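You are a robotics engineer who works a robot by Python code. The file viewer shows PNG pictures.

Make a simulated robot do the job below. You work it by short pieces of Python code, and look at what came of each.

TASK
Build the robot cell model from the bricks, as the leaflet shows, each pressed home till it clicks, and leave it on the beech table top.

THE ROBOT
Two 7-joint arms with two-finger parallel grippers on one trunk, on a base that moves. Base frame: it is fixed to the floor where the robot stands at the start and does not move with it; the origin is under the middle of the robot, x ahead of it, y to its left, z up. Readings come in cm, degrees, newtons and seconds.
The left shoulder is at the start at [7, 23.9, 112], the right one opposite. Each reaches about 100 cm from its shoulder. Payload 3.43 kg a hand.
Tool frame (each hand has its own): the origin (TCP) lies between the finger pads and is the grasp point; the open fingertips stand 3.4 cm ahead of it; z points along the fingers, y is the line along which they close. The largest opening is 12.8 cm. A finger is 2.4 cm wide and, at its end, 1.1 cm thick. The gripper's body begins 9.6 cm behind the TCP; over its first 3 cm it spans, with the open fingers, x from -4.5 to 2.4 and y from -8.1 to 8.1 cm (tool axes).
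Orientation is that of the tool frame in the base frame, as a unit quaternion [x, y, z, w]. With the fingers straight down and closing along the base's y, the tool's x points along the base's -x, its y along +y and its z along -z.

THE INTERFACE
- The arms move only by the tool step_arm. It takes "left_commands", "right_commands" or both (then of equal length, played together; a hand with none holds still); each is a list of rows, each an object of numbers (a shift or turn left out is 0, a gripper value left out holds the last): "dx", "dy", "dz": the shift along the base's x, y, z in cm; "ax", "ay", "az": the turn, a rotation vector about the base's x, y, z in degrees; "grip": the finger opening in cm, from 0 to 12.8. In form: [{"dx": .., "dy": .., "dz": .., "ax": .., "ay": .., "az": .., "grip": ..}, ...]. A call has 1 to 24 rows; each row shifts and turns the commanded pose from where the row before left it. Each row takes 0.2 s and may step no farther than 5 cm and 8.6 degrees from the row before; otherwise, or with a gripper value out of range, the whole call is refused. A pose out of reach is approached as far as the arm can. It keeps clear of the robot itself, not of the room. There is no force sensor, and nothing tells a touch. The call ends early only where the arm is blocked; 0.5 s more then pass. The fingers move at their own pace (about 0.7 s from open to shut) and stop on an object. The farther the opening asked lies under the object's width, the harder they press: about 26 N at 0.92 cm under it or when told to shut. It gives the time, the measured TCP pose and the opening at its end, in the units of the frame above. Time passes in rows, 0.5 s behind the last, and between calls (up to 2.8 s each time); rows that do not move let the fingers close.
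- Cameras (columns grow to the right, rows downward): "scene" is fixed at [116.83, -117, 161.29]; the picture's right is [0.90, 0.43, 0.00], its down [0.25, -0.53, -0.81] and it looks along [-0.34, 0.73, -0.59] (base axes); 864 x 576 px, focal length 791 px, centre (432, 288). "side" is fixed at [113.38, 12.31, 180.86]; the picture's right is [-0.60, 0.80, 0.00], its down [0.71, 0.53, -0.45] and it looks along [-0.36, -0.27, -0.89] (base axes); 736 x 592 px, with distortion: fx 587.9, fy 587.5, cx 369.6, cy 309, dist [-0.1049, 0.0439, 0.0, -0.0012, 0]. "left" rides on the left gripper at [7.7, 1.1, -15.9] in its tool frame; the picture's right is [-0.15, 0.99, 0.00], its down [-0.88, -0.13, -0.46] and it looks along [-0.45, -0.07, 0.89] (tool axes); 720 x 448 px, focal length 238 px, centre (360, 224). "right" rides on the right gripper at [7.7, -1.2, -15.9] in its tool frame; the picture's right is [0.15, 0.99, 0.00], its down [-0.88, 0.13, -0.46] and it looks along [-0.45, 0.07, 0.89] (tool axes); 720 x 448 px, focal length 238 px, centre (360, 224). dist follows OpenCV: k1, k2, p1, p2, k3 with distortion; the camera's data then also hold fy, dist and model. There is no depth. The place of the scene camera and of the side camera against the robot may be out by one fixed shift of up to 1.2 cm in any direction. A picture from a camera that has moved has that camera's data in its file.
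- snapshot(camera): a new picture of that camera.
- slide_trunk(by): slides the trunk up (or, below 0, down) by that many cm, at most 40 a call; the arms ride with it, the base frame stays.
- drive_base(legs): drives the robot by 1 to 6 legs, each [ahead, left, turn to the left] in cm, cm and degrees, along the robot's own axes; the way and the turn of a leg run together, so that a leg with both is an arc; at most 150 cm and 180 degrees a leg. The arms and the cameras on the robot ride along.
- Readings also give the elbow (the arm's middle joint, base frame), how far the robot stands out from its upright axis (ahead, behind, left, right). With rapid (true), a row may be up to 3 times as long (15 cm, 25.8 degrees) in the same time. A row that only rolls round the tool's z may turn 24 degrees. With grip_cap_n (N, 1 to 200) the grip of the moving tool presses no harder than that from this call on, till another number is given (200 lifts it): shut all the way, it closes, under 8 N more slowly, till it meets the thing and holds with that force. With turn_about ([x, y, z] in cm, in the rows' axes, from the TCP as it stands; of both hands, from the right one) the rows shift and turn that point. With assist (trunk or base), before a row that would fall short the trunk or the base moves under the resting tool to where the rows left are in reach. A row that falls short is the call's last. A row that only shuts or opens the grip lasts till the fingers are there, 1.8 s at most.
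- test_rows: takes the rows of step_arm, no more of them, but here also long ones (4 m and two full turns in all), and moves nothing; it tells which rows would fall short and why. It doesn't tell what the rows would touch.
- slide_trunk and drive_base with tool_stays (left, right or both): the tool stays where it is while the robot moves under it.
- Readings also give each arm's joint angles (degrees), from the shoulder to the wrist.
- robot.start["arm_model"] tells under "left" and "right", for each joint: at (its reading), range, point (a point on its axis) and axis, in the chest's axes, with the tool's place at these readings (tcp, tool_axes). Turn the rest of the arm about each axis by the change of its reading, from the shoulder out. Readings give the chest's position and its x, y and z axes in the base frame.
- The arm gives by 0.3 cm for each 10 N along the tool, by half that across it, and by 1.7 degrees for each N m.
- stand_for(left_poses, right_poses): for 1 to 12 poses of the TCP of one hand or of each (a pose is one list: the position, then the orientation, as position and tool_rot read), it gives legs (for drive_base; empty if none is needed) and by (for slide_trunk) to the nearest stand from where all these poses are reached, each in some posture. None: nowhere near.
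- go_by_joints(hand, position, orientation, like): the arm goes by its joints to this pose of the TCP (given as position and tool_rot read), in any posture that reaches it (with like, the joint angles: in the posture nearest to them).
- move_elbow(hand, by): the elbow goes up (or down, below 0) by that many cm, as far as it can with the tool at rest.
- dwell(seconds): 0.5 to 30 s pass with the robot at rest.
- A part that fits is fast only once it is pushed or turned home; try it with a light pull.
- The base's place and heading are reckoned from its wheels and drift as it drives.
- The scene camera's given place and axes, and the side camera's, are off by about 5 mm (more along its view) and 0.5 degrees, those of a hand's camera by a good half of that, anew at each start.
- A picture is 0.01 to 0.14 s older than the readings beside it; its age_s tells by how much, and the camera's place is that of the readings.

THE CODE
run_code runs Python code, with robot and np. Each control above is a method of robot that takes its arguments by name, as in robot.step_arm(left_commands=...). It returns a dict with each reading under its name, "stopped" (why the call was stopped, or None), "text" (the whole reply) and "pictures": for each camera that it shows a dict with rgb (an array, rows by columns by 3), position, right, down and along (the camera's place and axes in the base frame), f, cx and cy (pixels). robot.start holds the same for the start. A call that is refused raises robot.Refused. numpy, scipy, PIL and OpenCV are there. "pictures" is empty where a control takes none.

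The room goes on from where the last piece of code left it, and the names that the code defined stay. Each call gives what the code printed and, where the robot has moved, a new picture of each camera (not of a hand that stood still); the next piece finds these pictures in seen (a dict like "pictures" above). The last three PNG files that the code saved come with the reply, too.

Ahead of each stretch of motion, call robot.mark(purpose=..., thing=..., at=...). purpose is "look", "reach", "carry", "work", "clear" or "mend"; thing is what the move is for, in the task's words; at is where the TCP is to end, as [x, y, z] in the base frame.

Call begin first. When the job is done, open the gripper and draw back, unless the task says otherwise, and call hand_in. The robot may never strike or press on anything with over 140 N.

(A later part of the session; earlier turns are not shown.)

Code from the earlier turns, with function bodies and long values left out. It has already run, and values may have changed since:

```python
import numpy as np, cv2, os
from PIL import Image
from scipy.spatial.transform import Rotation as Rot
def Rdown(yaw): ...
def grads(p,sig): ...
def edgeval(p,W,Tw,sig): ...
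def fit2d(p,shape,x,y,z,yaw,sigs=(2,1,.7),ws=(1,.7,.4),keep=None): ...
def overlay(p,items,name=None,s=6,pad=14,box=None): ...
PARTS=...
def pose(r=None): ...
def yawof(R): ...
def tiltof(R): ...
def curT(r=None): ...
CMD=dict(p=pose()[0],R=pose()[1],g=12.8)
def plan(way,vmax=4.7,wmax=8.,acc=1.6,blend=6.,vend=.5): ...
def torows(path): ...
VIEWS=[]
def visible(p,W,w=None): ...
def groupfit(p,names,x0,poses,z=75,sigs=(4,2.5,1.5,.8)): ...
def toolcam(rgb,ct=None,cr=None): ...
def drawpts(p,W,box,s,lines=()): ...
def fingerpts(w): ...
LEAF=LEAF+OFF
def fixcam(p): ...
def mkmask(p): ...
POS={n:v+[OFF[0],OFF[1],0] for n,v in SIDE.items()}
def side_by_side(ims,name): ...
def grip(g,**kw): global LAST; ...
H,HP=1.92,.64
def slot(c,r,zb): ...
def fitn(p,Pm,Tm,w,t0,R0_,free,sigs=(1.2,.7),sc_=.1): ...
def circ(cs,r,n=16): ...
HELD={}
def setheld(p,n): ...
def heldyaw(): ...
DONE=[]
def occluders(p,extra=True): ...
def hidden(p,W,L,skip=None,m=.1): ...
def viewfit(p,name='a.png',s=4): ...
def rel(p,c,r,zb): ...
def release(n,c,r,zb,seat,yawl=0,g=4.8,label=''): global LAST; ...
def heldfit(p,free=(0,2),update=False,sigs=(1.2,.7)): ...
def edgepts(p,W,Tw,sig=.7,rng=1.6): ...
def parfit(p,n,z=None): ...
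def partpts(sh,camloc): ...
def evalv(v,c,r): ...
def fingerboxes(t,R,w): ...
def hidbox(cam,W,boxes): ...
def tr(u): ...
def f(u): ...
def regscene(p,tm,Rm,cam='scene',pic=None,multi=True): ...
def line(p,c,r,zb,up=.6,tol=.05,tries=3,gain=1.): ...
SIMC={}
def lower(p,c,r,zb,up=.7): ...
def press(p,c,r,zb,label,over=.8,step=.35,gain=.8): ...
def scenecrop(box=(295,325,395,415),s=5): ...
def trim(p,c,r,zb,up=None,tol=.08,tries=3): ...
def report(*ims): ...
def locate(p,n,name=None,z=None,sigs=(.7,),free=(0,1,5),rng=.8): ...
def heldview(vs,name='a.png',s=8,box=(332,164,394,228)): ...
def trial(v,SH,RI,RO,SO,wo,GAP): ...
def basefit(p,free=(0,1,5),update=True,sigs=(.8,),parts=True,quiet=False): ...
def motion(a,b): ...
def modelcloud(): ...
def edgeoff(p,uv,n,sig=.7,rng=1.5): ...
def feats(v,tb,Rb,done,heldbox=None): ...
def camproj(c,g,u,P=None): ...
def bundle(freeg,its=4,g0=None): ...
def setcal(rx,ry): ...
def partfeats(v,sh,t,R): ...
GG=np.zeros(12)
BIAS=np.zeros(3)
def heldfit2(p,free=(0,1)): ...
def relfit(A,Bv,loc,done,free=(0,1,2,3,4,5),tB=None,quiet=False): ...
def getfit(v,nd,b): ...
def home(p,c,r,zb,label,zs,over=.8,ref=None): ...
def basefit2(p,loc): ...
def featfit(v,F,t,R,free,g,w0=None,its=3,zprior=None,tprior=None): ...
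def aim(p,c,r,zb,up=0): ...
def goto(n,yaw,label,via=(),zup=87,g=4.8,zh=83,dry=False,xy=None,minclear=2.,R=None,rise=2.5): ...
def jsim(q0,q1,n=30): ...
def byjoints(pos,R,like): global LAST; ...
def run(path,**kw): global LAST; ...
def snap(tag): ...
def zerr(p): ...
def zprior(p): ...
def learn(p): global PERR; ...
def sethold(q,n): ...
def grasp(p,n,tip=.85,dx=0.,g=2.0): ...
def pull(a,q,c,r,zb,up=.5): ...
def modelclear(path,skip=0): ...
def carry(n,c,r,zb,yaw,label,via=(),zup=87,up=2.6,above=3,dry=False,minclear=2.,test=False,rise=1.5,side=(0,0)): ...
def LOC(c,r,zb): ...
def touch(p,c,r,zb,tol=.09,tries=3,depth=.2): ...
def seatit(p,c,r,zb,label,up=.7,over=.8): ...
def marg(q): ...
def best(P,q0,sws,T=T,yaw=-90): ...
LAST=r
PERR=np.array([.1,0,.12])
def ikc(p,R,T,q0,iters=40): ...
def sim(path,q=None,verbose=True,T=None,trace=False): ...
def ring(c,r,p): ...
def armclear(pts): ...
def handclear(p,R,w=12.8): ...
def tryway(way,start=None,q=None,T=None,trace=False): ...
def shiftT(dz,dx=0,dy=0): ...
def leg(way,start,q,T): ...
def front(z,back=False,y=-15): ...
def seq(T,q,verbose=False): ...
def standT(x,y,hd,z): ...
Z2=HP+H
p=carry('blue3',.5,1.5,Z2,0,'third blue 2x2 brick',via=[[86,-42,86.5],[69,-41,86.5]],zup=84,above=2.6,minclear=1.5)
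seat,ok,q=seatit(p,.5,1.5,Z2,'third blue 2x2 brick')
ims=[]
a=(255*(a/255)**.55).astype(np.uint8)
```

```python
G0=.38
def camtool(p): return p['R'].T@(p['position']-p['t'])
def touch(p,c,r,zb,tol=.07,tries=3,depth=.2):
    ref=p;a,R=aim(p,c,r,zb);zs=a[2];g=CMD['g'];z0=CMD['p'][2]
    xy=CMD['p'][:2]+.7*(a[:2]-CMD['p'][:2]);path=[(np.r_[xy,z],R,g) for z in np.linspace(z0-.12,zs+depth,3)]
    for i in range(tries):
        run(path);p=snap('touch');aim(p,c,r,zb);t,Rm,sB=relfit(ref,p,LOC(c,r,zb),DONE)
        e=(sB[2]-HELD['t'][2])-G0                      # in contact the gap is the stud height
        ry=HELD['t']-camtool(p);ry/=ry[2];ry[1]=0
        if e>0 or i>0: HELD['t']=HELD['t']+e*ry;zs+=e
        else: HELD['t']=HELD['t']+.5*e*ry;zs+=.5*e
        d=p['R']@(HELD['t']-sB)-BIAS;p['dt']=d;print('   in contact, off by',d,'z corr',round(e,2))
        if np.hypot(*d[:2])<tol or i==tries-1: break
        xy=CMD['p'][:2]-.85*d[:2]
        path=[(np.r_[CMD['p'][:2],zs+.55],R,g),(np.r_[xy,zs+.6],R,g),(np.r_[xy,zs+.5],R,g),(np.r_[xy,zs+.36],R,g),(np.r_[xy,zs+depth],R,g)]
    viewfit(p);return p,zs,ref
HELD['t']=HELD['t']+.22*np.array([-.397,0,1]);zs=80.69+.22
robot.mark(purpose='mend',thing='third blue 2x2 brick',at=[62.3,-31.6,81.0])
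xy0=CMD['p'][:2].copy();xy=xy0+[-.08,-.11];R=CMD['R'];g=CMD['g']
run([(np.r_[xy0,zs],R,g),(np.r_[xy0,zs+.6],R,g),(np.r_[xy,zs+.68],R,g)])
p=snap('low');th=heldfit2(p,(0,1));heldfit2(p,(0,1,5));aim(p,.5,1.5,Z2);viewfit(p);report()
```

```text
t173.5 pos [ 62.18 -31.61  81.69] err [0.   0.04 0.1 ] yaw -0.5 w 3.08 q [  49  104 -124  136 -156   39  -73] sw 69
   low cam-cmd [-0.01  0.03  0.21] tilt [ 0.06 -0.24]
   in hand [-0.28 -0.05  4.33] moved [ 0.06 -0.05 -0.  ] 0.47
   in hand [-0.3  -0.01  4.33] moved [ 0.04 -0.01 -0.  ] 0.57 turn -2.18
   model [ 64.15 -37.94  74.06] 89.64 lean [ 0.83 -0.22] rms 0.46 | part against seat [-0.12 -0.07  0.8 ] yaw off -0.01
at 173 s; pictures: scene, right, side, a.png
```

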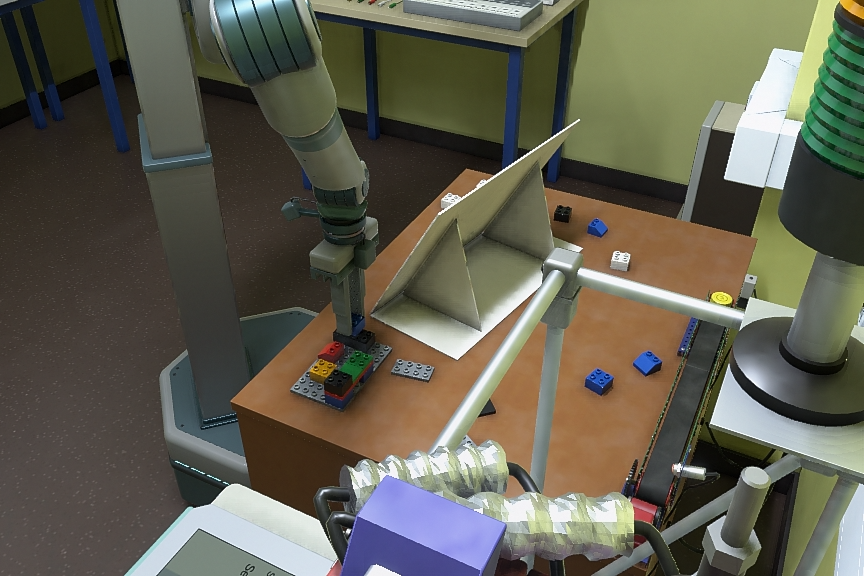

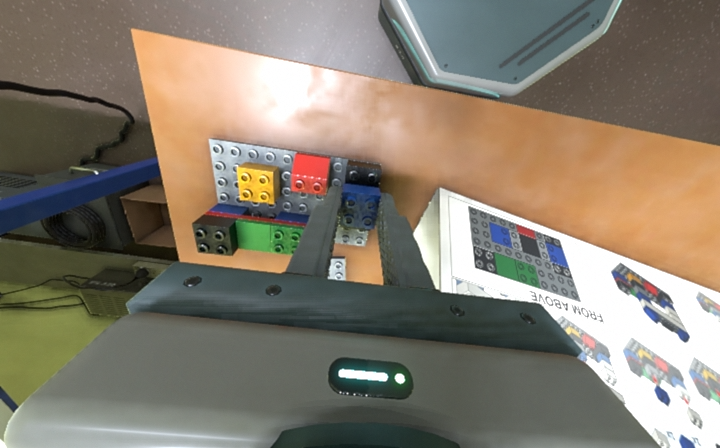

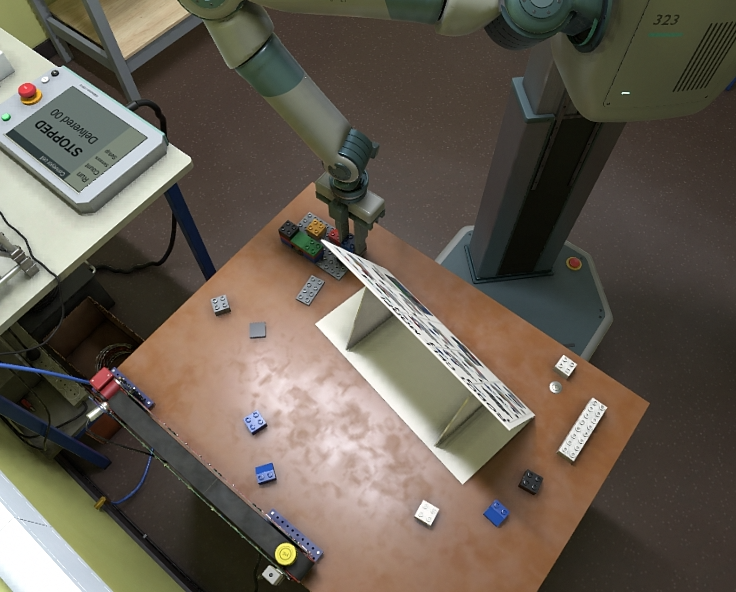

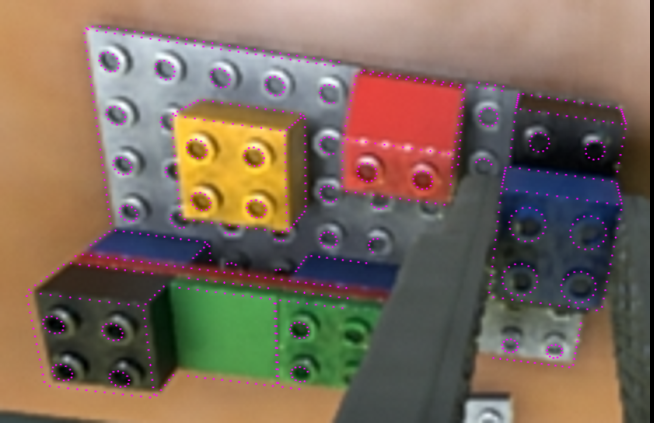

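```python
ims=[]
for v in (VIEWS[-5],VIEWS[-4],VIEWS[-2],VIEWS[-1]):
    a=np.asarray(v['rgb'])[170:240,330:395].astype(float)
    a=(255*(a/255)**.6).astype(np.uint8)
    a=cv2.resize(a,None,fx=7,fy=7,interpolation=cv2.INTER_CUBIC)
    for x_ in range(0,65,10): a[::4,x_*7]=(255,255,0)
    for y_ in range(0,70,10): a[y_*7,::4]=(255,255,0)
    ims.append(a)
Image.fromarray(np.hstack(ims)).save('z1.png')
for v in (VIEWS[-5],VIEWS[-4],VIEWS[-3],VIEWS[-2],VIEWS[-1]):
    t=v['t']+v['R']@HELD['t'];R=v['R']@HELD['R'];sh=PARTS['blue3'][0]
    for fr_ in ((0,1,3,4,5),):
        t2,R2,s=featfit(v,partfeats(v,sh,t,R),t,R,fr_,GG,its=6)
        print(v['tag'],v['w'],v['R'].T@(t2-v['t']),np.degrees(Rot.from_matrix(R2@R.T).as_rotvec()),s)
```

```text
hov_blue3 3.05 [-0.26  0.14  4.33] [3.92 3.03 1.97] 0.34391057074668996
low 3.05 [-0.23  0.14  4.33] [3.9  3.46 1.88] 0.374022338275591
touch 3.05 [-0.23  0.18  4.33] [4.81 3.22 1.88] 0.4293235974977344
press 3.08 [-0.24 -0.31  4.33] [-9.03  4.59 -2.18] 0.4443035659114072
low 3.08 [-0.24 -0.13  4.33] [-4.67  4.71 -0.8 ] 0.44403752747272074
at 173 s; pictures: z1.png
```

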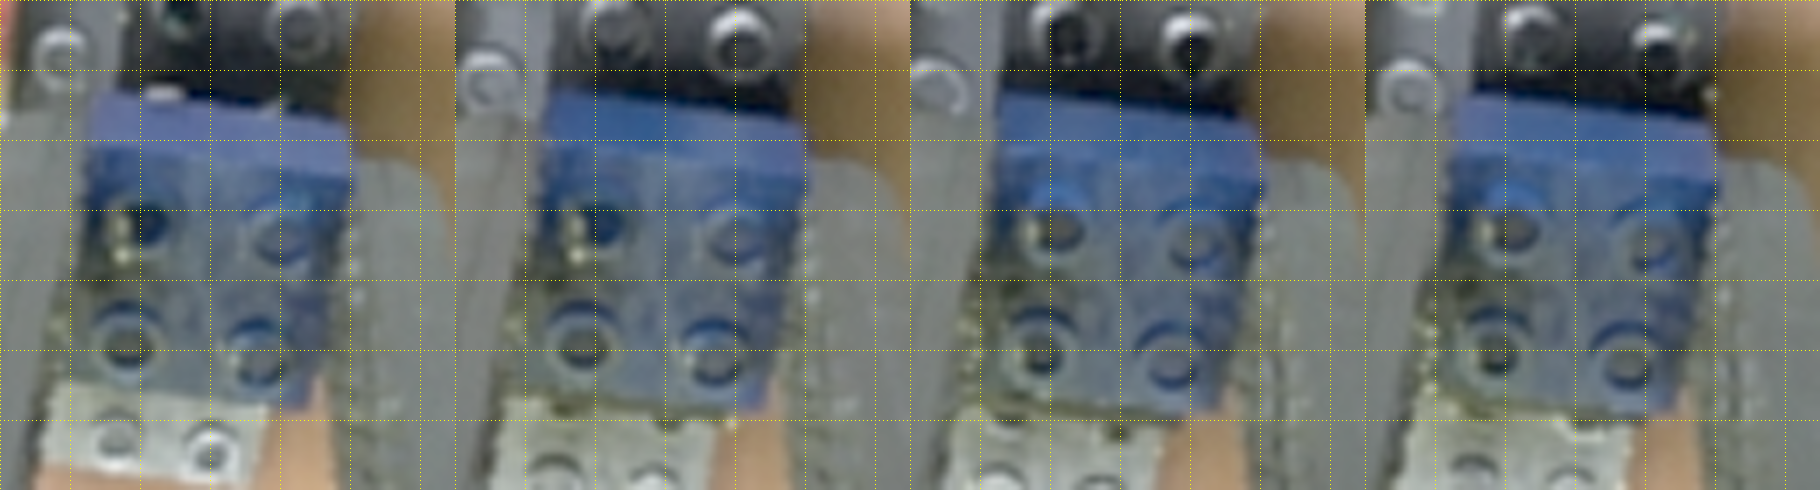

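```python
loc=LOC(.5,1.5,Z2)
for ref in (VIEWS[-5],VIEWS[-4],VIEWS[-3]):
    relfit(ref,VIEWS[-1],loc,DONE)
    relfit(ref,VIEWS[-1],loc,DONE,free=(0,1,2,5))
# local fit on the black brick only
def localfit(v,names,free=(0,1),t=None,R=None):
    t0,R0_=v['fit3'];t=t0 if t is None else t;R=R0_ if R is None else R
    hb=('held',PARTS[HELD['n']][0],v['t']+v['R']@HELD['t'],v['R']@HELD['R'])
    F=feats(v,t,R,DONE,hb);m=(np.abs(F[0][:,1]-loc[1])<1.7)&(F[0][:,2]>HP+1)
    F=[a[m] for a in F];t2,R2,s=featfit(v,F,t,R,free,GG,its=5)
    return v['R'].T@(t2+R2@loc-v['t']),m.sum(),s
for v in VIEWS[-5:]:
    t,R=v['fit3'];print(v['tag'],v['R'].T@(t+R@loc-v['t']),localfit(v,None))
```

```text
hov_blue3 low model lean [ 0.83 -0.19] z -0.01 seat in tool [-0.4   0.2   6.68] -> [-0.45  0.07  5.15] rms 0.15
   hov_blue3 low model lean [ 0.83 -0.22] z -0.01 seat in tool [-0.4   0.2   6.68] -> [-0.45  0.07  5.15] rms 0.15
   low low model lean [ 0.86 -0.26] z -0.08 seat in tool [-0.25 -0.08  4.78] -> [-0.47  0.06  5.14] rms 0.14
   low low model lean [ 0.83 -0.22] z -0.08 seat in tool [-0.25 -0.08  4.78] -> [-0.47  0.06  5.15] rms 0.14
   touch low model lean [ 2.24 -0.67] z -0.06 seat in tool [-0.28 -0.09  4.7 ] -> [-0.48  0.05  5.1 ] rms 0.14
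   touch low model lean [ 0.83 -0.22] z -0.09 seat in tool [-0.28 -0.09  4.7 ] -> [-0.47  0.05  5.21] rms 0.21
hov_blue3 [-0.4   0.2   6.68] (array([-0.44,  0.18,  6.68]), np.int64(241), np.float64(0.36881636633813264))
low [-0.25 -0.08  4.78] (array([-0.29, -0.09,  4.78]), np.int64(242), np.float64(0.3490987041625796))
touch [-0.28 -0.09  4.7 ] (array([-0.29, -0.09,  4.7 ]), np.int64(242), np.float64(0.3360756909357968))
press [-0.28 -0.14  4.58] (array([-0.29, -0.15,  4.58]), np.int64(239), np.float64(0.3370526744385359))
low [-0.46  0.07  5.13] (array([-0.5 ,  0.05,  5.13]), np.int64(237), np.float64(0.3505862379959054))
at 173 s; pictures: none, as the robot has not moved
```

```python
HELD['t']=np.array([-.27,-.02,4.25]);ref=VIEWS[-1];zs=80.72
xy=CMD['p'][:2]+[.03,.01];R=CMD['R'];g=CMD['g']
run([(np.r_[xy,z],R,g) for z in (zs+.65,zs+.42,zs+.22)])
p=snap('touch');aim(p,.5,1.5,Z2);t,Rm,sB=relfit(ref,p,loc,DONE);relfit(VIEWS[-5],p,loc,DONE);heldfit2(p,(0,1));print(p['R']@(HELD['t']-sB));viewfit(p);report()
```

```text
t174.7 pos [ 62.19 -31.51  81.1 ] err [-0.02  0.13  0.16] yaw -0.3 w 3.08 q [  49  103 -126  135 -158   38  -71] sw 70
   touch cam-cmd [-0.04  0.05  0.21] tilt [-0.13 -0.47]
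   model [ 64.21 -37.98  74.06] 89.8 lean [1.12 1.03] rms 0.39 | part against seat [-0.24 -0.05  0.37] yaw off -0.1
   low touch model lean [-0.11  1.32] z 0.07 seat in tool [-0.46  0.07  5.13] -> [-0.48  0.04  4.61] rms 0.14
   low touch model lean [-0.17  1.31] z -0.01 seat in tool [-0.25 -0.08  4.78] -> [-0.49  0.03  4.63] rms 0.14
   in hand [-0.25 -0.08  4.25] moved [ 0.02 -0.06 -0.  ] 0.43
[-0.21 -0.06  0.36]
at 175 s; pictures: scene, right, side, a.png
```

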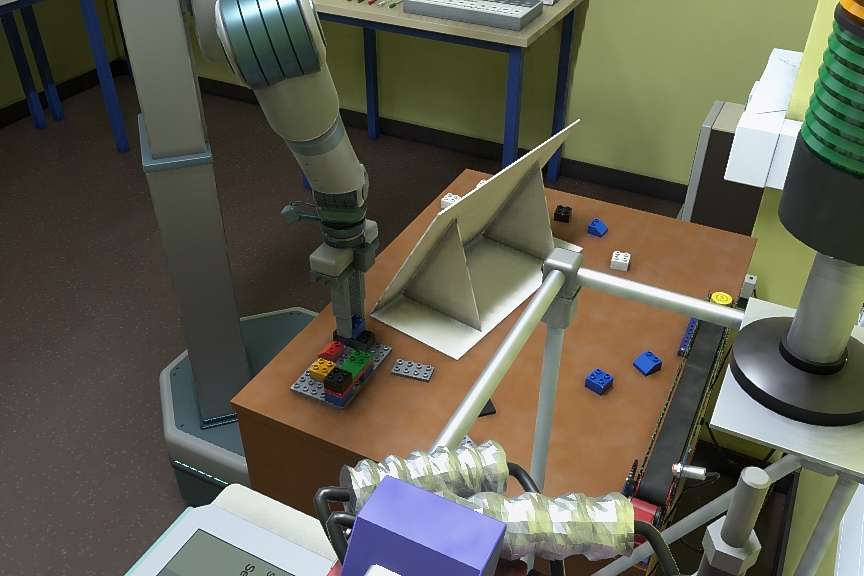

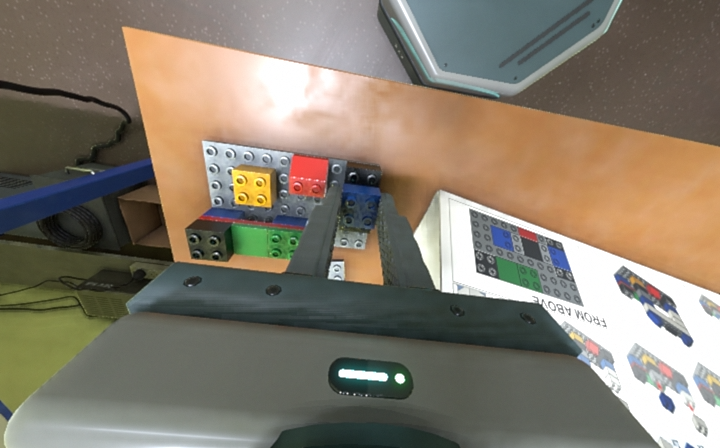

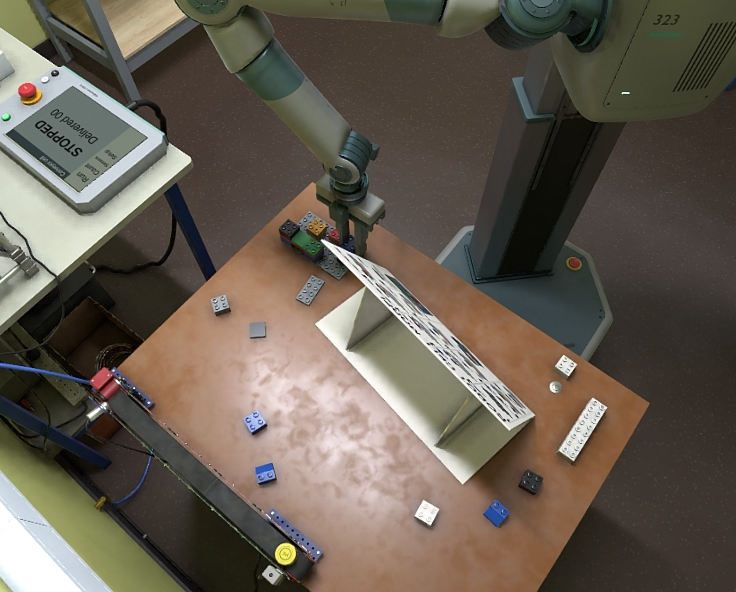

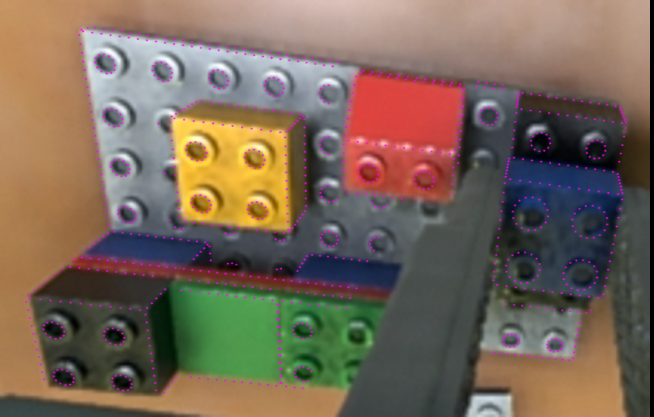

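```python
xy0=CMD['p'][:2].copy();xy=xy0+[.18,.04]
run([(np.r_[xy0,zs+.6],R,g),(np.r_[xy,zs+.62],R,g),(np.r_[xy,zs+.5],R,g),(np.r_[xy,zs+.36],R,g),(np.r_[xy,zs+.22],R,g)])
p=snap('touch');aim(p,.5,1.5,Z2);t,Rm,sB=relfit(ref,p,loc,DONE);relfit(VIEWS[-6],p,loc,DONE);heldfit2(p,(0,1));print(p['R']@(HELD['t']-sB));viewfit(p);report()
```

```text
t176.0 pos [ 62.39 -31.56  81.06] err [0.   0.04 0.12] yaw -0.5 w 3.08 q [  49  103 -125  135 -157   38  -72] sw 70
   touch cam-cmd [0.03 0.04 0.23] tilt [ 0.01 -0.06]
   model [ 64.2  -37.98  74.01] 89.83 lean [ 1.84 -0.14] rms 0.39 | part against seat [-0.02 -0.    0.28] yaw off -0.18
   low touch model lean [0.6  0.23] z -0.0 seat in tool [-0.46  0.07  5.13] -> [-0.27 -0.    4.56] rms 0.13
   low touch model lean [0.59 0.24] z -0.09 seat in tool [-0.25 -0.08  4.78] -> [-0.28 -0.01  4.59] rms 0.13
   in hand [-0.26 -0.08  4.25] moved [ 0.01 -0.06 -0.  ] 0.46
[-0.   -0.02  0.31]
at 176 s; pictures: scene, side, a.png
```

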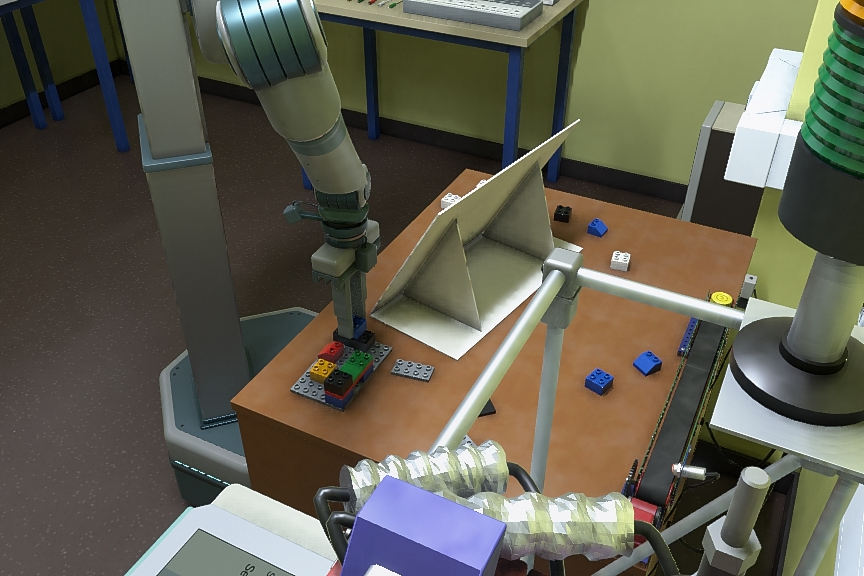

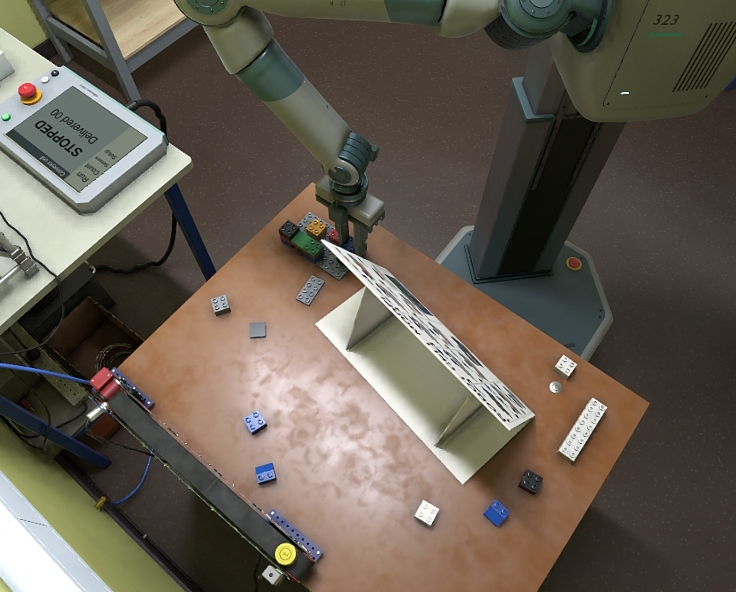

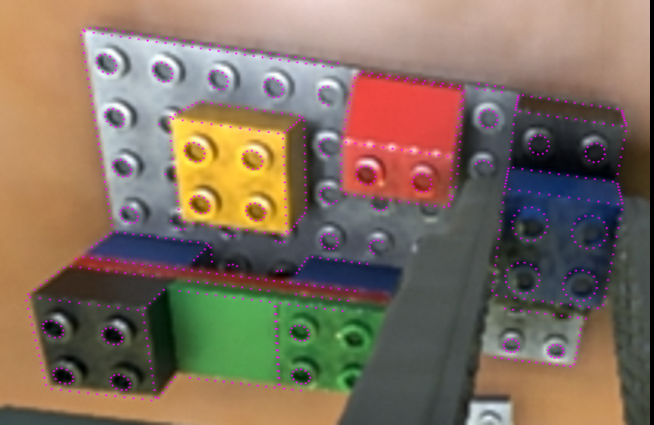

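```python
HELD['t'][1]=-.04
seat,q=home(p,.5,1.5,Z2,'third blue 2x2 brick',zs,over=.8,ref=ref);ok=False
if q['gap']<.2 and q['slip']<.08: seat,ok=pull(seat,q,.5,1.5,Z2)
print(seat,ok);report(scenecrop((300,310,400,400)))
```

```text
t177.0 pos [ 62.2  -31.34  80.62] err [-0.19  0.26  0.7 ] yaw -0.3 w 3.08 q [  49  102 -126  134 -158   38  -70] sw 70
   press cam-cmd [0.01 0.13 0.77] tilt [-0.29 -0.14]
   model [ 64.29 -37.97  74.19] 89.93 lean [0.71 1.94] rms 0.41 | part against seat [-0.04 -0.02 -0.11] yaw off -0.33
   low press model lean [-0.69  2.48] z 0.2 seat in tool [-0.46  0.07  5.13] -> [-0.29  0.    4.17] rms 0.14
   in hand [-0.27 -0.09  4.25] moved [-0.   -0.05 -0.  ] 0.48
   gap -0.08 slip sign 0.0
t178.0 pos [ 62.25 -31.71  81.09] err [-0.14 -0.11 -0.06] yaw -0.3 w 3.08 q [  50  103 -126  135 -156   38  -72] sw 69
   pull cam-cmd [-0.05  0.02  0.  ] tilt [ 0.08 -0.27]
   model [ 64.18 -38.04  74.59] 89.97 lean [1.16 1.48] rms 0.40 | part against seat [-0.03 -0.03 -0.12] yaw off -0.28
hand rose 0.47 model scale 0.9964 shift [ 0.35 -0.31] 0.95 HOLDS
[ 62.39 -31.6   80.57] True
at 178 s; pictures: scene, side, a.png
```

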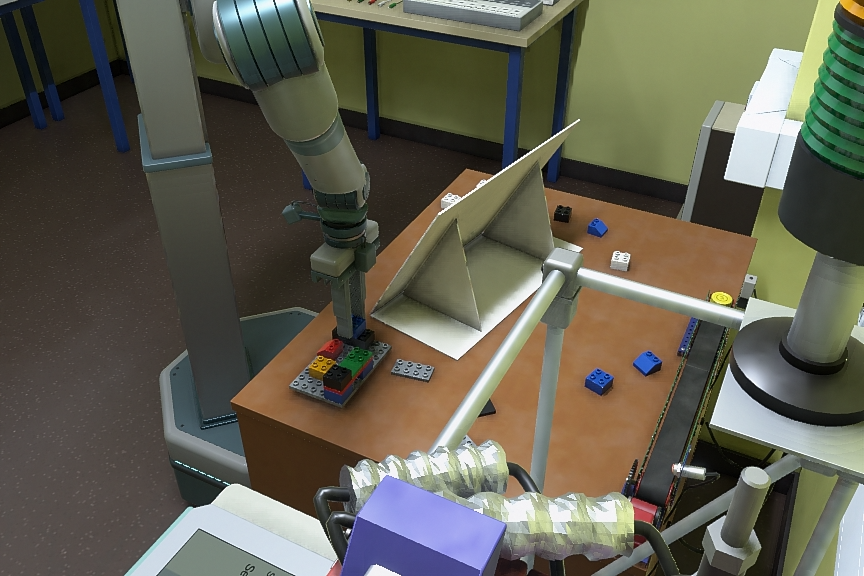

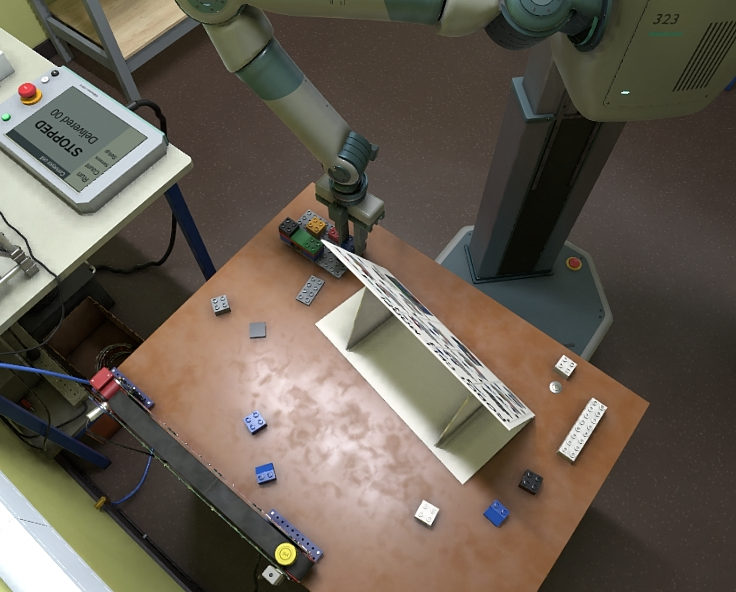

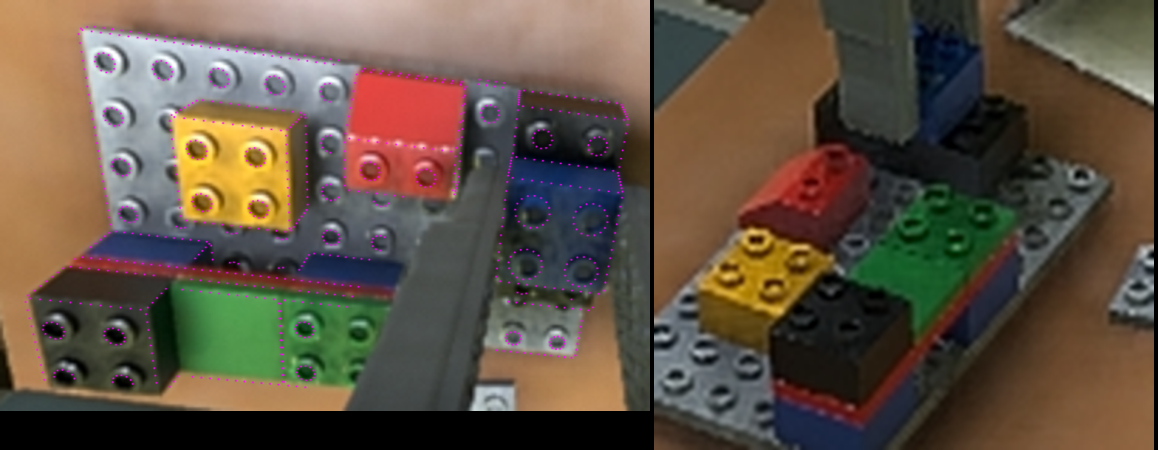

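```python
release('blue3',.5,1.5,Z2,seat,label='third blue 2x2 brick')
run(plan([(CMD['p']+[0,0,4.5],CMD['R'],None)]))
def resync(r):
    global LAST,PERR
    LAST=r;t,R=pose();CMD['p']=t.copy();CMD['R']=Rdown(yawof(R));PERR=np.array([.1,0,.12])
print({k:v for k,v in LAST.items() if k not in('pictures','text')})
```

```text
released blue3 4.74 None
t180.1 pos [ 62.45 -31.41  85.19] err [0.06 0.19 0.07] yaw -0.3 w 4.74 q [  47  109 -118  140 -149   40  -80] sw 65
{'stopped': None, 'clock': 180.1, 'left_position': [64.37, 50.17, 121.88], 'left_tool_rot': [-0.377, 0.926, 0.0, -0.001], 'left_width': 12.79, 'left_joint angles': [99.0, 16.4, -79.8, 73.0, -85.3, 104.6, -122.1], 'left_elbow': [31.5, 54.57, 137.1], 'right_position': [62.45, -31.41, 85.19], 'right_tool_rot': [0.003, 1.0, 0.003, -0.001], 'right_width': 4.74, 'right_joint angles': [46.8, 109.2, -118.5, 139.5, -148.9, 39.7, -79.8], 'right_elbow': [63.95, -51.35, 136.53], "right joints allow a turn about the tool's z of": [300.0, -110.0], 'trunk travel left (down, up)': [-77.8, 16.2], 'robot x, y, heading': [20.06, -2.86, 44.4], 'stands out': [74.2, 29.9, 40.7, 73.5], 'chest position': [20.43, -2.66, 129.78], 'chest axes': [[0.7169, 0.6971, -0.0028], [-0.6971, 0.7169, 0.0018], [0.0032, 0.0007, 1.0]]}
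at 180 s; pictures: scene, right, side
```

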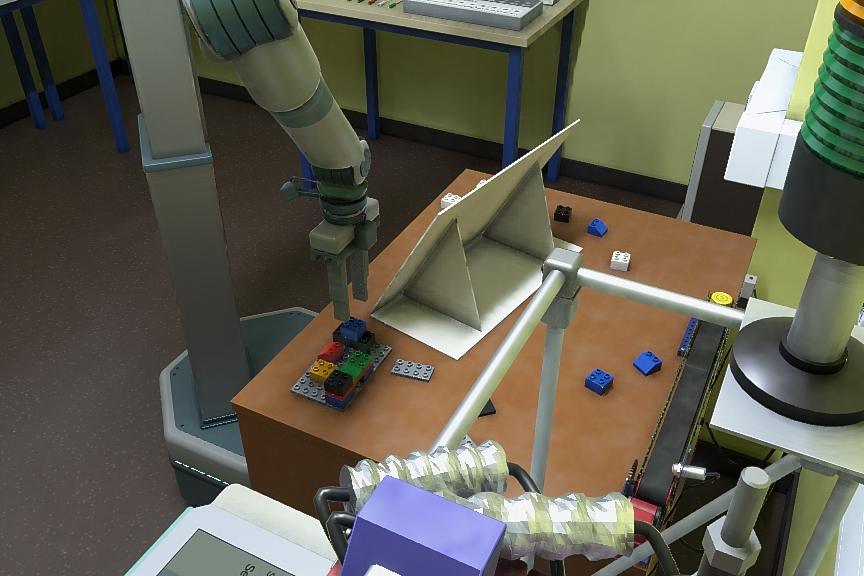

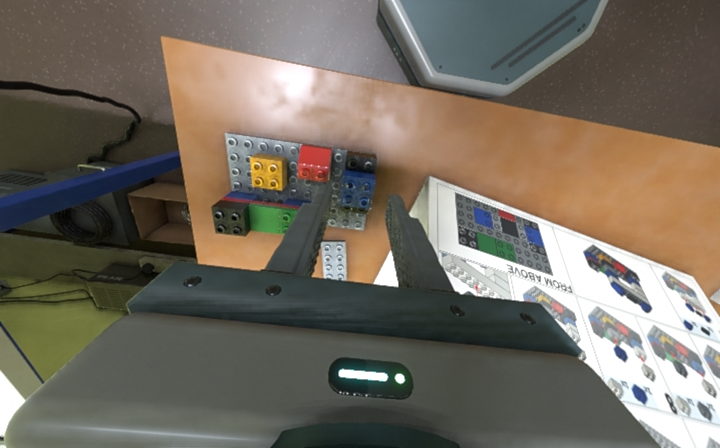

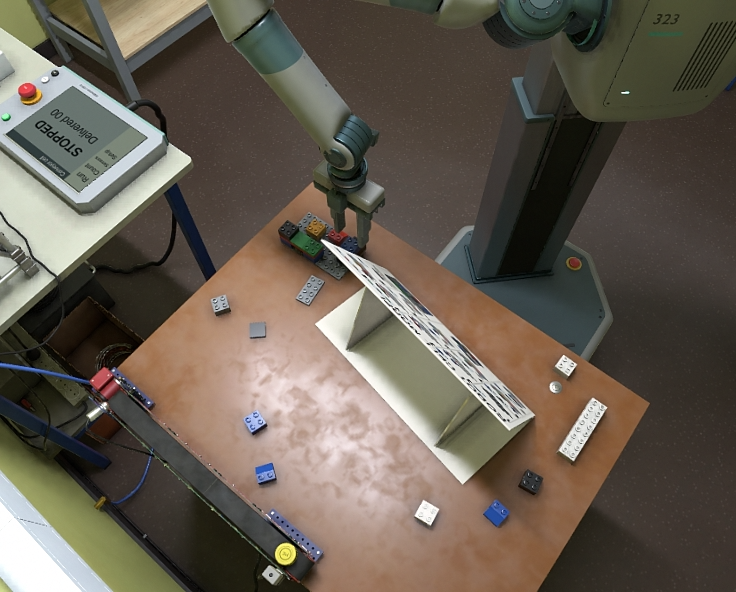

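```python
pA=snap('before_drive');basefit2(pA,loc);bA=POS['base'].copy();print(bA)
robot.mark(purpose='reach',thing='second black 2x2 brick',at=[81.7,22.6,78.])
r=robot.drive_base(legs=[[-8.5,1.3,0]],tool_stays='right');print(r['text'][:600]);LAST=r
r=robot.slide_trunk(by=3.5,tool_stays='right');print(r['text'][:1200]);resync(r)
pB=snap('after_drive');basefit2(pB,loc);print(POS['base'],POS['base']-bA);viewfit(pB)
```

```text
before_drive cam-cmd [0.14 0.1  0.23] tilt [ 0.15 -0.2 ]
[ 64.32 -38.01  90.15]
clock: 182.9
left_position: [57.4, 45.19, 121.92]
left_tool_rot: [-0.377, 0.926, 0.0, -0.001]
left_width: 12.79
left_joint angles: [98.9, 16.5, -79.8, 73.2, -85.4, 104.5, -121.9]
left_elbow: [24.63, 49.93, 137.12]
right_position: [62.45, -31.42, 85.18]
right_tool_rot: [0.003, 1.0, 0.003, -0.001]
right_width: 4.74
right_joint angles: [47.8, 103.5, -105.5, 134.5, -130.9, 45.3, -88.5]
right_elbow: [60.12, -54.53, 134.12]
trunk travel left (down, up): [-78.0, 16.0]
robot x, y, heading: [12.93, -7.64, 44.3]
stands out: [74.1, 29.9, 40.8, 74.0]
chest position: [13.41, -7.52, 129.85]
chest axes: [[0.
clock: 184.4
left_position: [57.46, 45.16, 125.38]
left_tool_rot: [-0.377, 0.926, 0.0, -0.001]
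left_width: 12.79
left_joint angles: [98.8, 16.6, -79.8, 73.3, -85.5, 104.5, -121.9]
left_elbow: [24.8, 49.79, 140.41]
right_position: [62.46, -31.39, 85.18]
right_tool_rot: [0.003, 1.0, 0.003, -0.001]
right_width: 4.74
right_joint angles: [47.9, 98.9, -110.0, 130.7, -136.3, 42.6, -83.8]
right_elbow: [62.18, -53.04, 135.17]
trunk travel left (down, up): [-81.5, 12.5]
robot x, y, heading: [12.93, -7.64, 44.3]
stands out: [74.2, 29.9, 40.8, 74.4]
chest position: [13.4, -7.46, 133.49]
chest axes: [[0.7171, 0.6969, -0.0031], [-0.6969, 0.7171, 0.0017], [0.0034, 0.0009, 1.0]]
   after_drive cam-cmd [ 0.07 -0.08  0.16] tilt [ 0.12 -0.21]
[ 64.29 -37.98  90.11] [-0.03  0.03 -0.04]
at 184 s; pictures: scene, left, side, a.png
```

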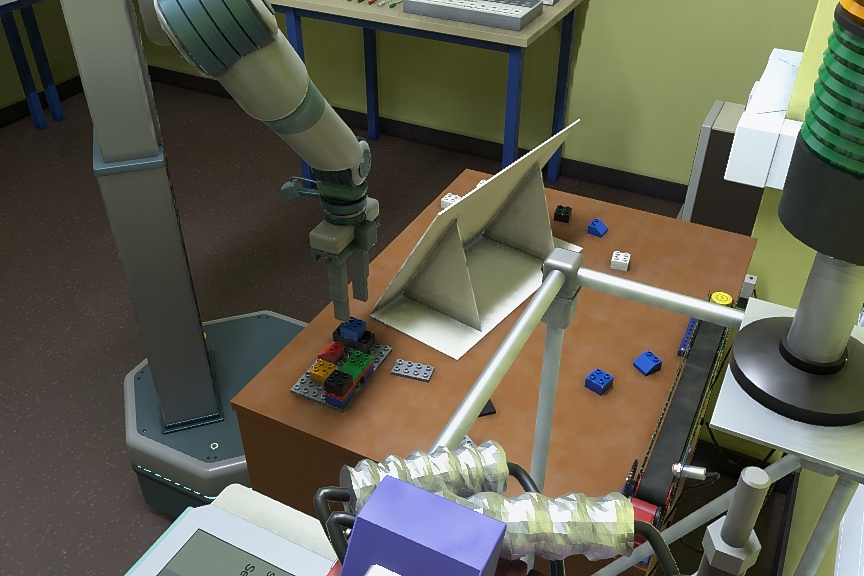

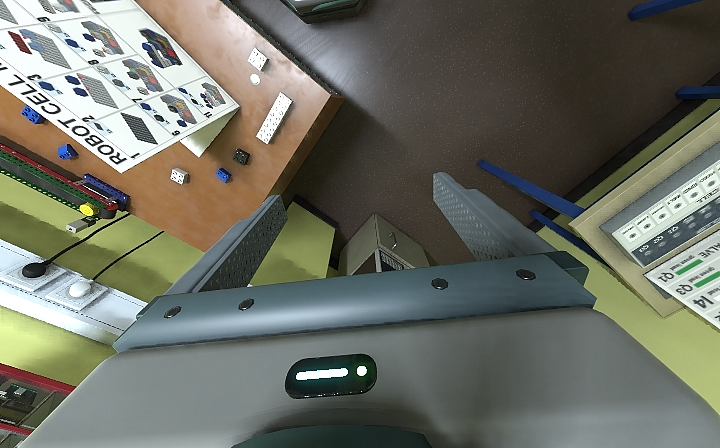

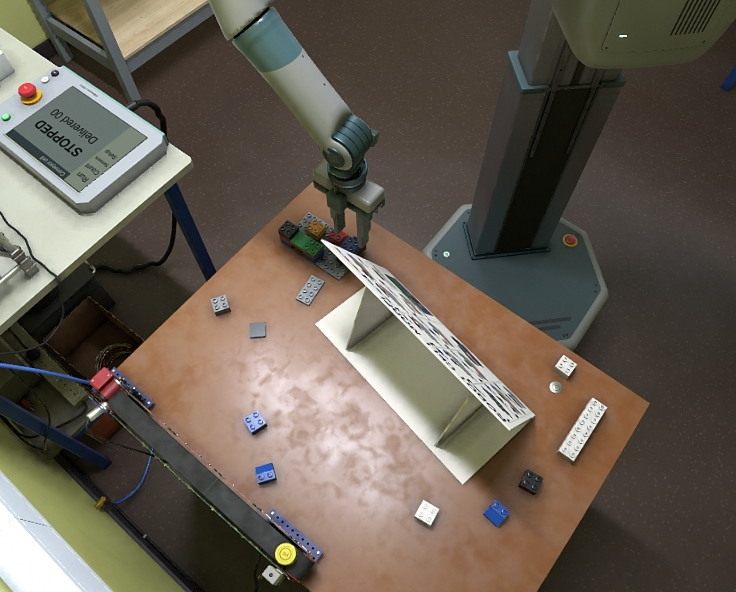

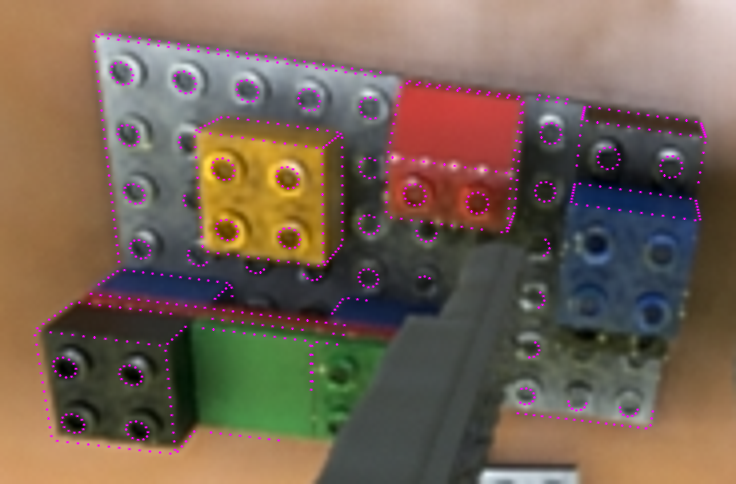

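```python
print(POS['blk2'],LEAF if np.size(LEAF)<30 else '')
viaF=[[58.5,-24,85.5,-8],[59,-12,84],[62,10,83.5,-20],[68,25,84,-50]]
def goto(n,yaw,label,via=(),zup=87,g=4.8,zh=83,dry=False,xy=None,minclear=2.,R=None,rise=2.5,zin=3.5):
    v=POS[n] if xy is None else xy;R=Rdown(yaw) if R is None else R
    way=([(CMD['p']+[0,0,rise],CMD['R'],CMD['g']),(np.r_[CMD['p'][:2],zup],None,None)] if rise else [])+[(w[:3],Rdown(w[3]) if len(w)>3 else None,None) for w in via]+[([v[0],v[1],zh+zin],R,g),([v[0],v[1],zh],None,None)]
    path=plan(way,wmax=8.4);sim(path);cl=modelclear(path,skip=3);print('clear of model',cl)
    if dry: return path
    assert min(SIMC.values())>minclear and cl>.6,SIMC
    robot.mark(purpose='reach',thing=label,at=[float(v[0]),float(v[1]),78.]);run(path);return snap('h_'+n)
path=goto('blk2',-85,'second black 2x2 brick',via=viaF,rise=0,zh=82.5,zin=2.5,dry=True)
q_=sim(path,trace=True)
sim([(np.r_[POS['blk2'][:2],z],Rdown(-85),4.8) for z in (81,79.5,78.2)],q=q_,trace=True)
print(robot.test_rows(right_commands=torows(path[::-2][::-1]))['text'])
```

```text
[81.69 22.64  5.21] 
rows 20 clear {'up': 7.2, 'fore': 4.9, 'fing': 2.6, 'body': 3.0, 'cam': 8.3, 'fl': 4.1} margin 6 j 4 end q [  64   29  -83   62 -108   74  -16] sw -5 err 0.01
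clear of model 6.6
     [ 61.71 -30.    85.24] -2 [  49   97 -110  132 -137   45  -80] [ 62.81 -52.38 134.17] 0.0 2.6
     [ 60.33 -27.17  85.32] -5 [  50   94 -110  135 -140   50  -71] [ 64.21 -51.09 132.5 ] 0.0 3.1
     [ 59.06 -22.86  85.21] -8 [  51   88 -109  138 -141   56  -61] [ 66.59 -48.41 129.64] 0.0 4.5
     [ 58.74 -18.24  84.78] -10 [  52   81 -108  137 -139   62  -55] [ 69.   -44.8  126.62] 0.0 5.4
     [ 59.01 -13.61  84.28] -12 [  54   74 -106  136 -136   65  -50] [ 70.99 -40.79 124.04] 0.0 5.9
     [59.45 -8.98 83.97] -13 [  56   67 -104  133 -133   68  -47] [ 72.52 -36.62 122.  ] 0.0 6.2
     [60.04 -4.36 83.83] -15 [  57   62 -102  129 -129   71  -45] [ 73.63 -32.43 120.5 ] 0.0 6.5
     [60.67  0.26 83.72] -17 [  59   56 -100  125 -126   72  -43] [ 74.34 -28.24 119.34] 0.0 6.6
     [61.31  4.88 83.62] -18 [  61   50  -99  119 -123   74  -42] [ 74.66 -24.09 118.45] 0.0 6.8
     [62.23  9.41 83.58] -20 [  62   45  -97  113 -120   74  -42] [ 74.66 -20.15 117.9 ] 0.0 6.8
     [63.45 13.48 83.63] -27 [  63   41  -95  107 -117   75  -38] [ 74.33 -16.9  117.35] 0.0 6.2
     [64.97 17.43 83.75] -36 [  63   37  -93  100 -115   76  -33] [ 73.8  -13.77 116.95] 0.0 5.7
     [66.7  21.22 83.89] -44 [  64   32  -91   92 -113   76  -30] [ 73.07 -10.69 116.69] 0.0 6.5
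     [69.09 23.43 84.07] -51 [  64   30  -89   85 -112   76  -28] [ 72.64  -8.94 116.77] 0.0 6.7
     [71.72 24.12 84.27] -59 [  64   29  -88   80 -110   76  -24] [ 72.56  -8.46 116.9 ] 0.0 6.2
     [74.45 23.89 84.47] -67 [  65   30  -86   76 -110   76  -20] [ 72.7   -8.67 117.09] 0.0 5.5
     [77.16 23.42 84.64] -76 [  65   30  -85   72 -109   76  -17] [ 72.84  -8.89 117.26] 0.0 4.8
     [79.86 22.96 84.52] -84 [  65   30  -84   68 -108   76  -13] [ 72.84  -8.82 117.3 ] 0.0 3.8
     [81.64 22.65 83.54] -85 [  64   29  -83   63 -108   75  -16] [ 72.59  -8.42 116.99] 0.0 3.2
     [81.69 22.64 82.5 ] -85 [  64   29  -83   62 -108   74  -16] [ 72.27  -8.13 116.48] 0.0 3.0
rows 20 clear {'up': 7.2, 'fore': 4.9, 'fing': 2.6, 'body': 3.0, 'cam': 8.3, 'fl': 4.1} margin 6 j 4 end q [  64   29  -83   62 -108   74  -16] sw -5 err 0.01
     [81.69 22.64 81.  ] -85 [  63   28  -84   60 -108   72  -17] [ 71.8   -7.71 115.75] 0.0 2.8
     [81.69 22.64 79.5 ] -85 [  62   27  -84   57 -108   71  -19] [ 71.28  -7.24 115.02] 0.0 2.5
     [81.69 22.64 78.2 ] -85 [  61   26  -84   55 -108   70  -20] [ 70.79  -6.79 114.39] 0.0 2.3
rows 3 clear {'up': 5.2, 'fore': 2.4, 'fing': 5.5, 'body': 2.3, 'cam': 7.6, 'fl': 3.6} margin 43 j 6 end q [  61   26  -84   55 -108   70  -20] sw -5 err 0.0
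every row is in reach
at 184 s; pictures: scene, side
```

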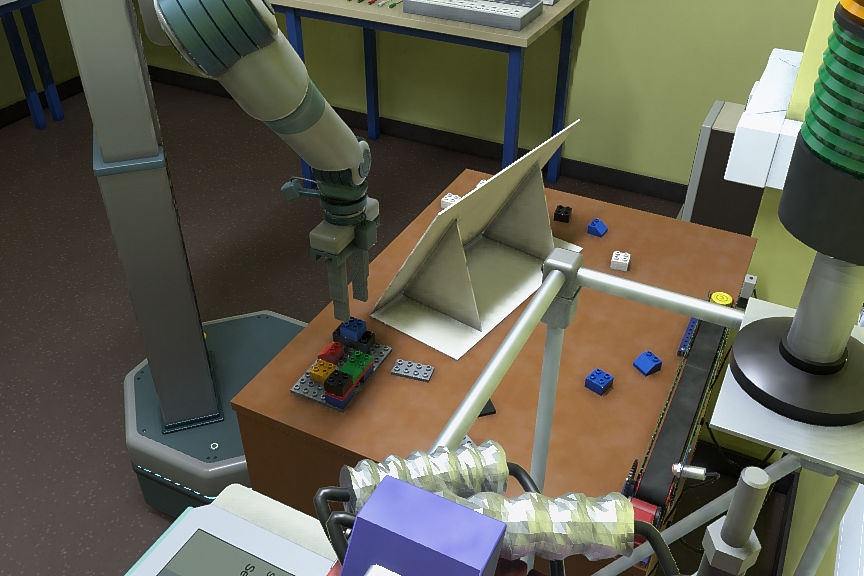

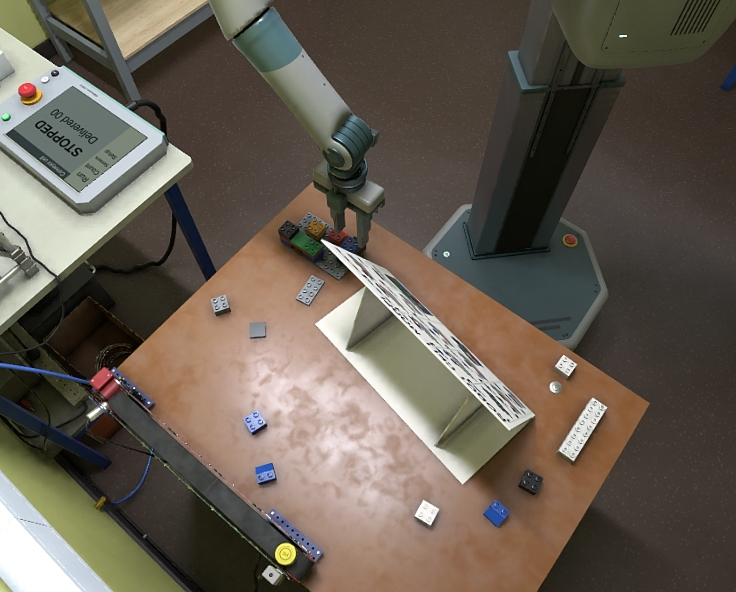

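```python
robot.mark(purpose='reach',thing='second black 2x2 brick',at=[81.7,22.6,78.])
run(path[:13]);print(LAST['right_elbow'])
q_=sim(path[13:]);c1=dict(SIMC)
sim([(np.r_[POS['blk2'][:2],z],Rdown(-85),4.8) for z in (81,79.5,78.2)],q=q_)
if min(c1.values())>2.5 and min(SIMC.values())>1.8:
    run(path[13:]);p=snap('h_blk2');print(LAST['right_elbow']);im=locate(p,'blk2');print(POS['blk2']);Image.fromarray(im).save('a.png')
```

```text
t187.7 pos [66.34 21.05 83.88] err [-0.36 -0.17 -0.01] yaw -43.9 w 4.74 q [  63   33  -89   94 -115   78  -28] sw -4
[73.06, -11.46, 116.18]
rows 7 clear {'up': 6.9, 'fore': 4.9, 'fing': 5.2, 'body': 3.0, 'cam': 8.3, 'fl': 4.1} margin 38 j 6 end q [  63   29  -82   62 -109   75  -17] sw -6 err 0.01
rows 3 clear {'up': 4.9, 'fore': 2.3, 'fing': 5.5, 'body': 2.3, 'cam': 7.6, 'fl': 3.6} margin 42 j 6 end q [  60   26  -82   56 -110   71  -20] sw -6 err 0.0
t190.4 pos [81.82 22.65 82.35] err [ 0.13  0.01 -0.15] yaw -85.1 w 4.74 q [  63   30  -82   64 -110   75  -16] sw -7
   h_blk2 cam-cmd [ 0.23 -0.16  0.11] tilt [-0.17  0.11]
[72.2, -8.79, 116.27]
blk2 at [81.65 22.8   6.2 ] moved [-0.05  0.16  0.99] scores [7.4, 5.5, 5.2]
[81.65 22.8   6.2 ]
at 190 s; pictures: scene, right, side, a.png
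```

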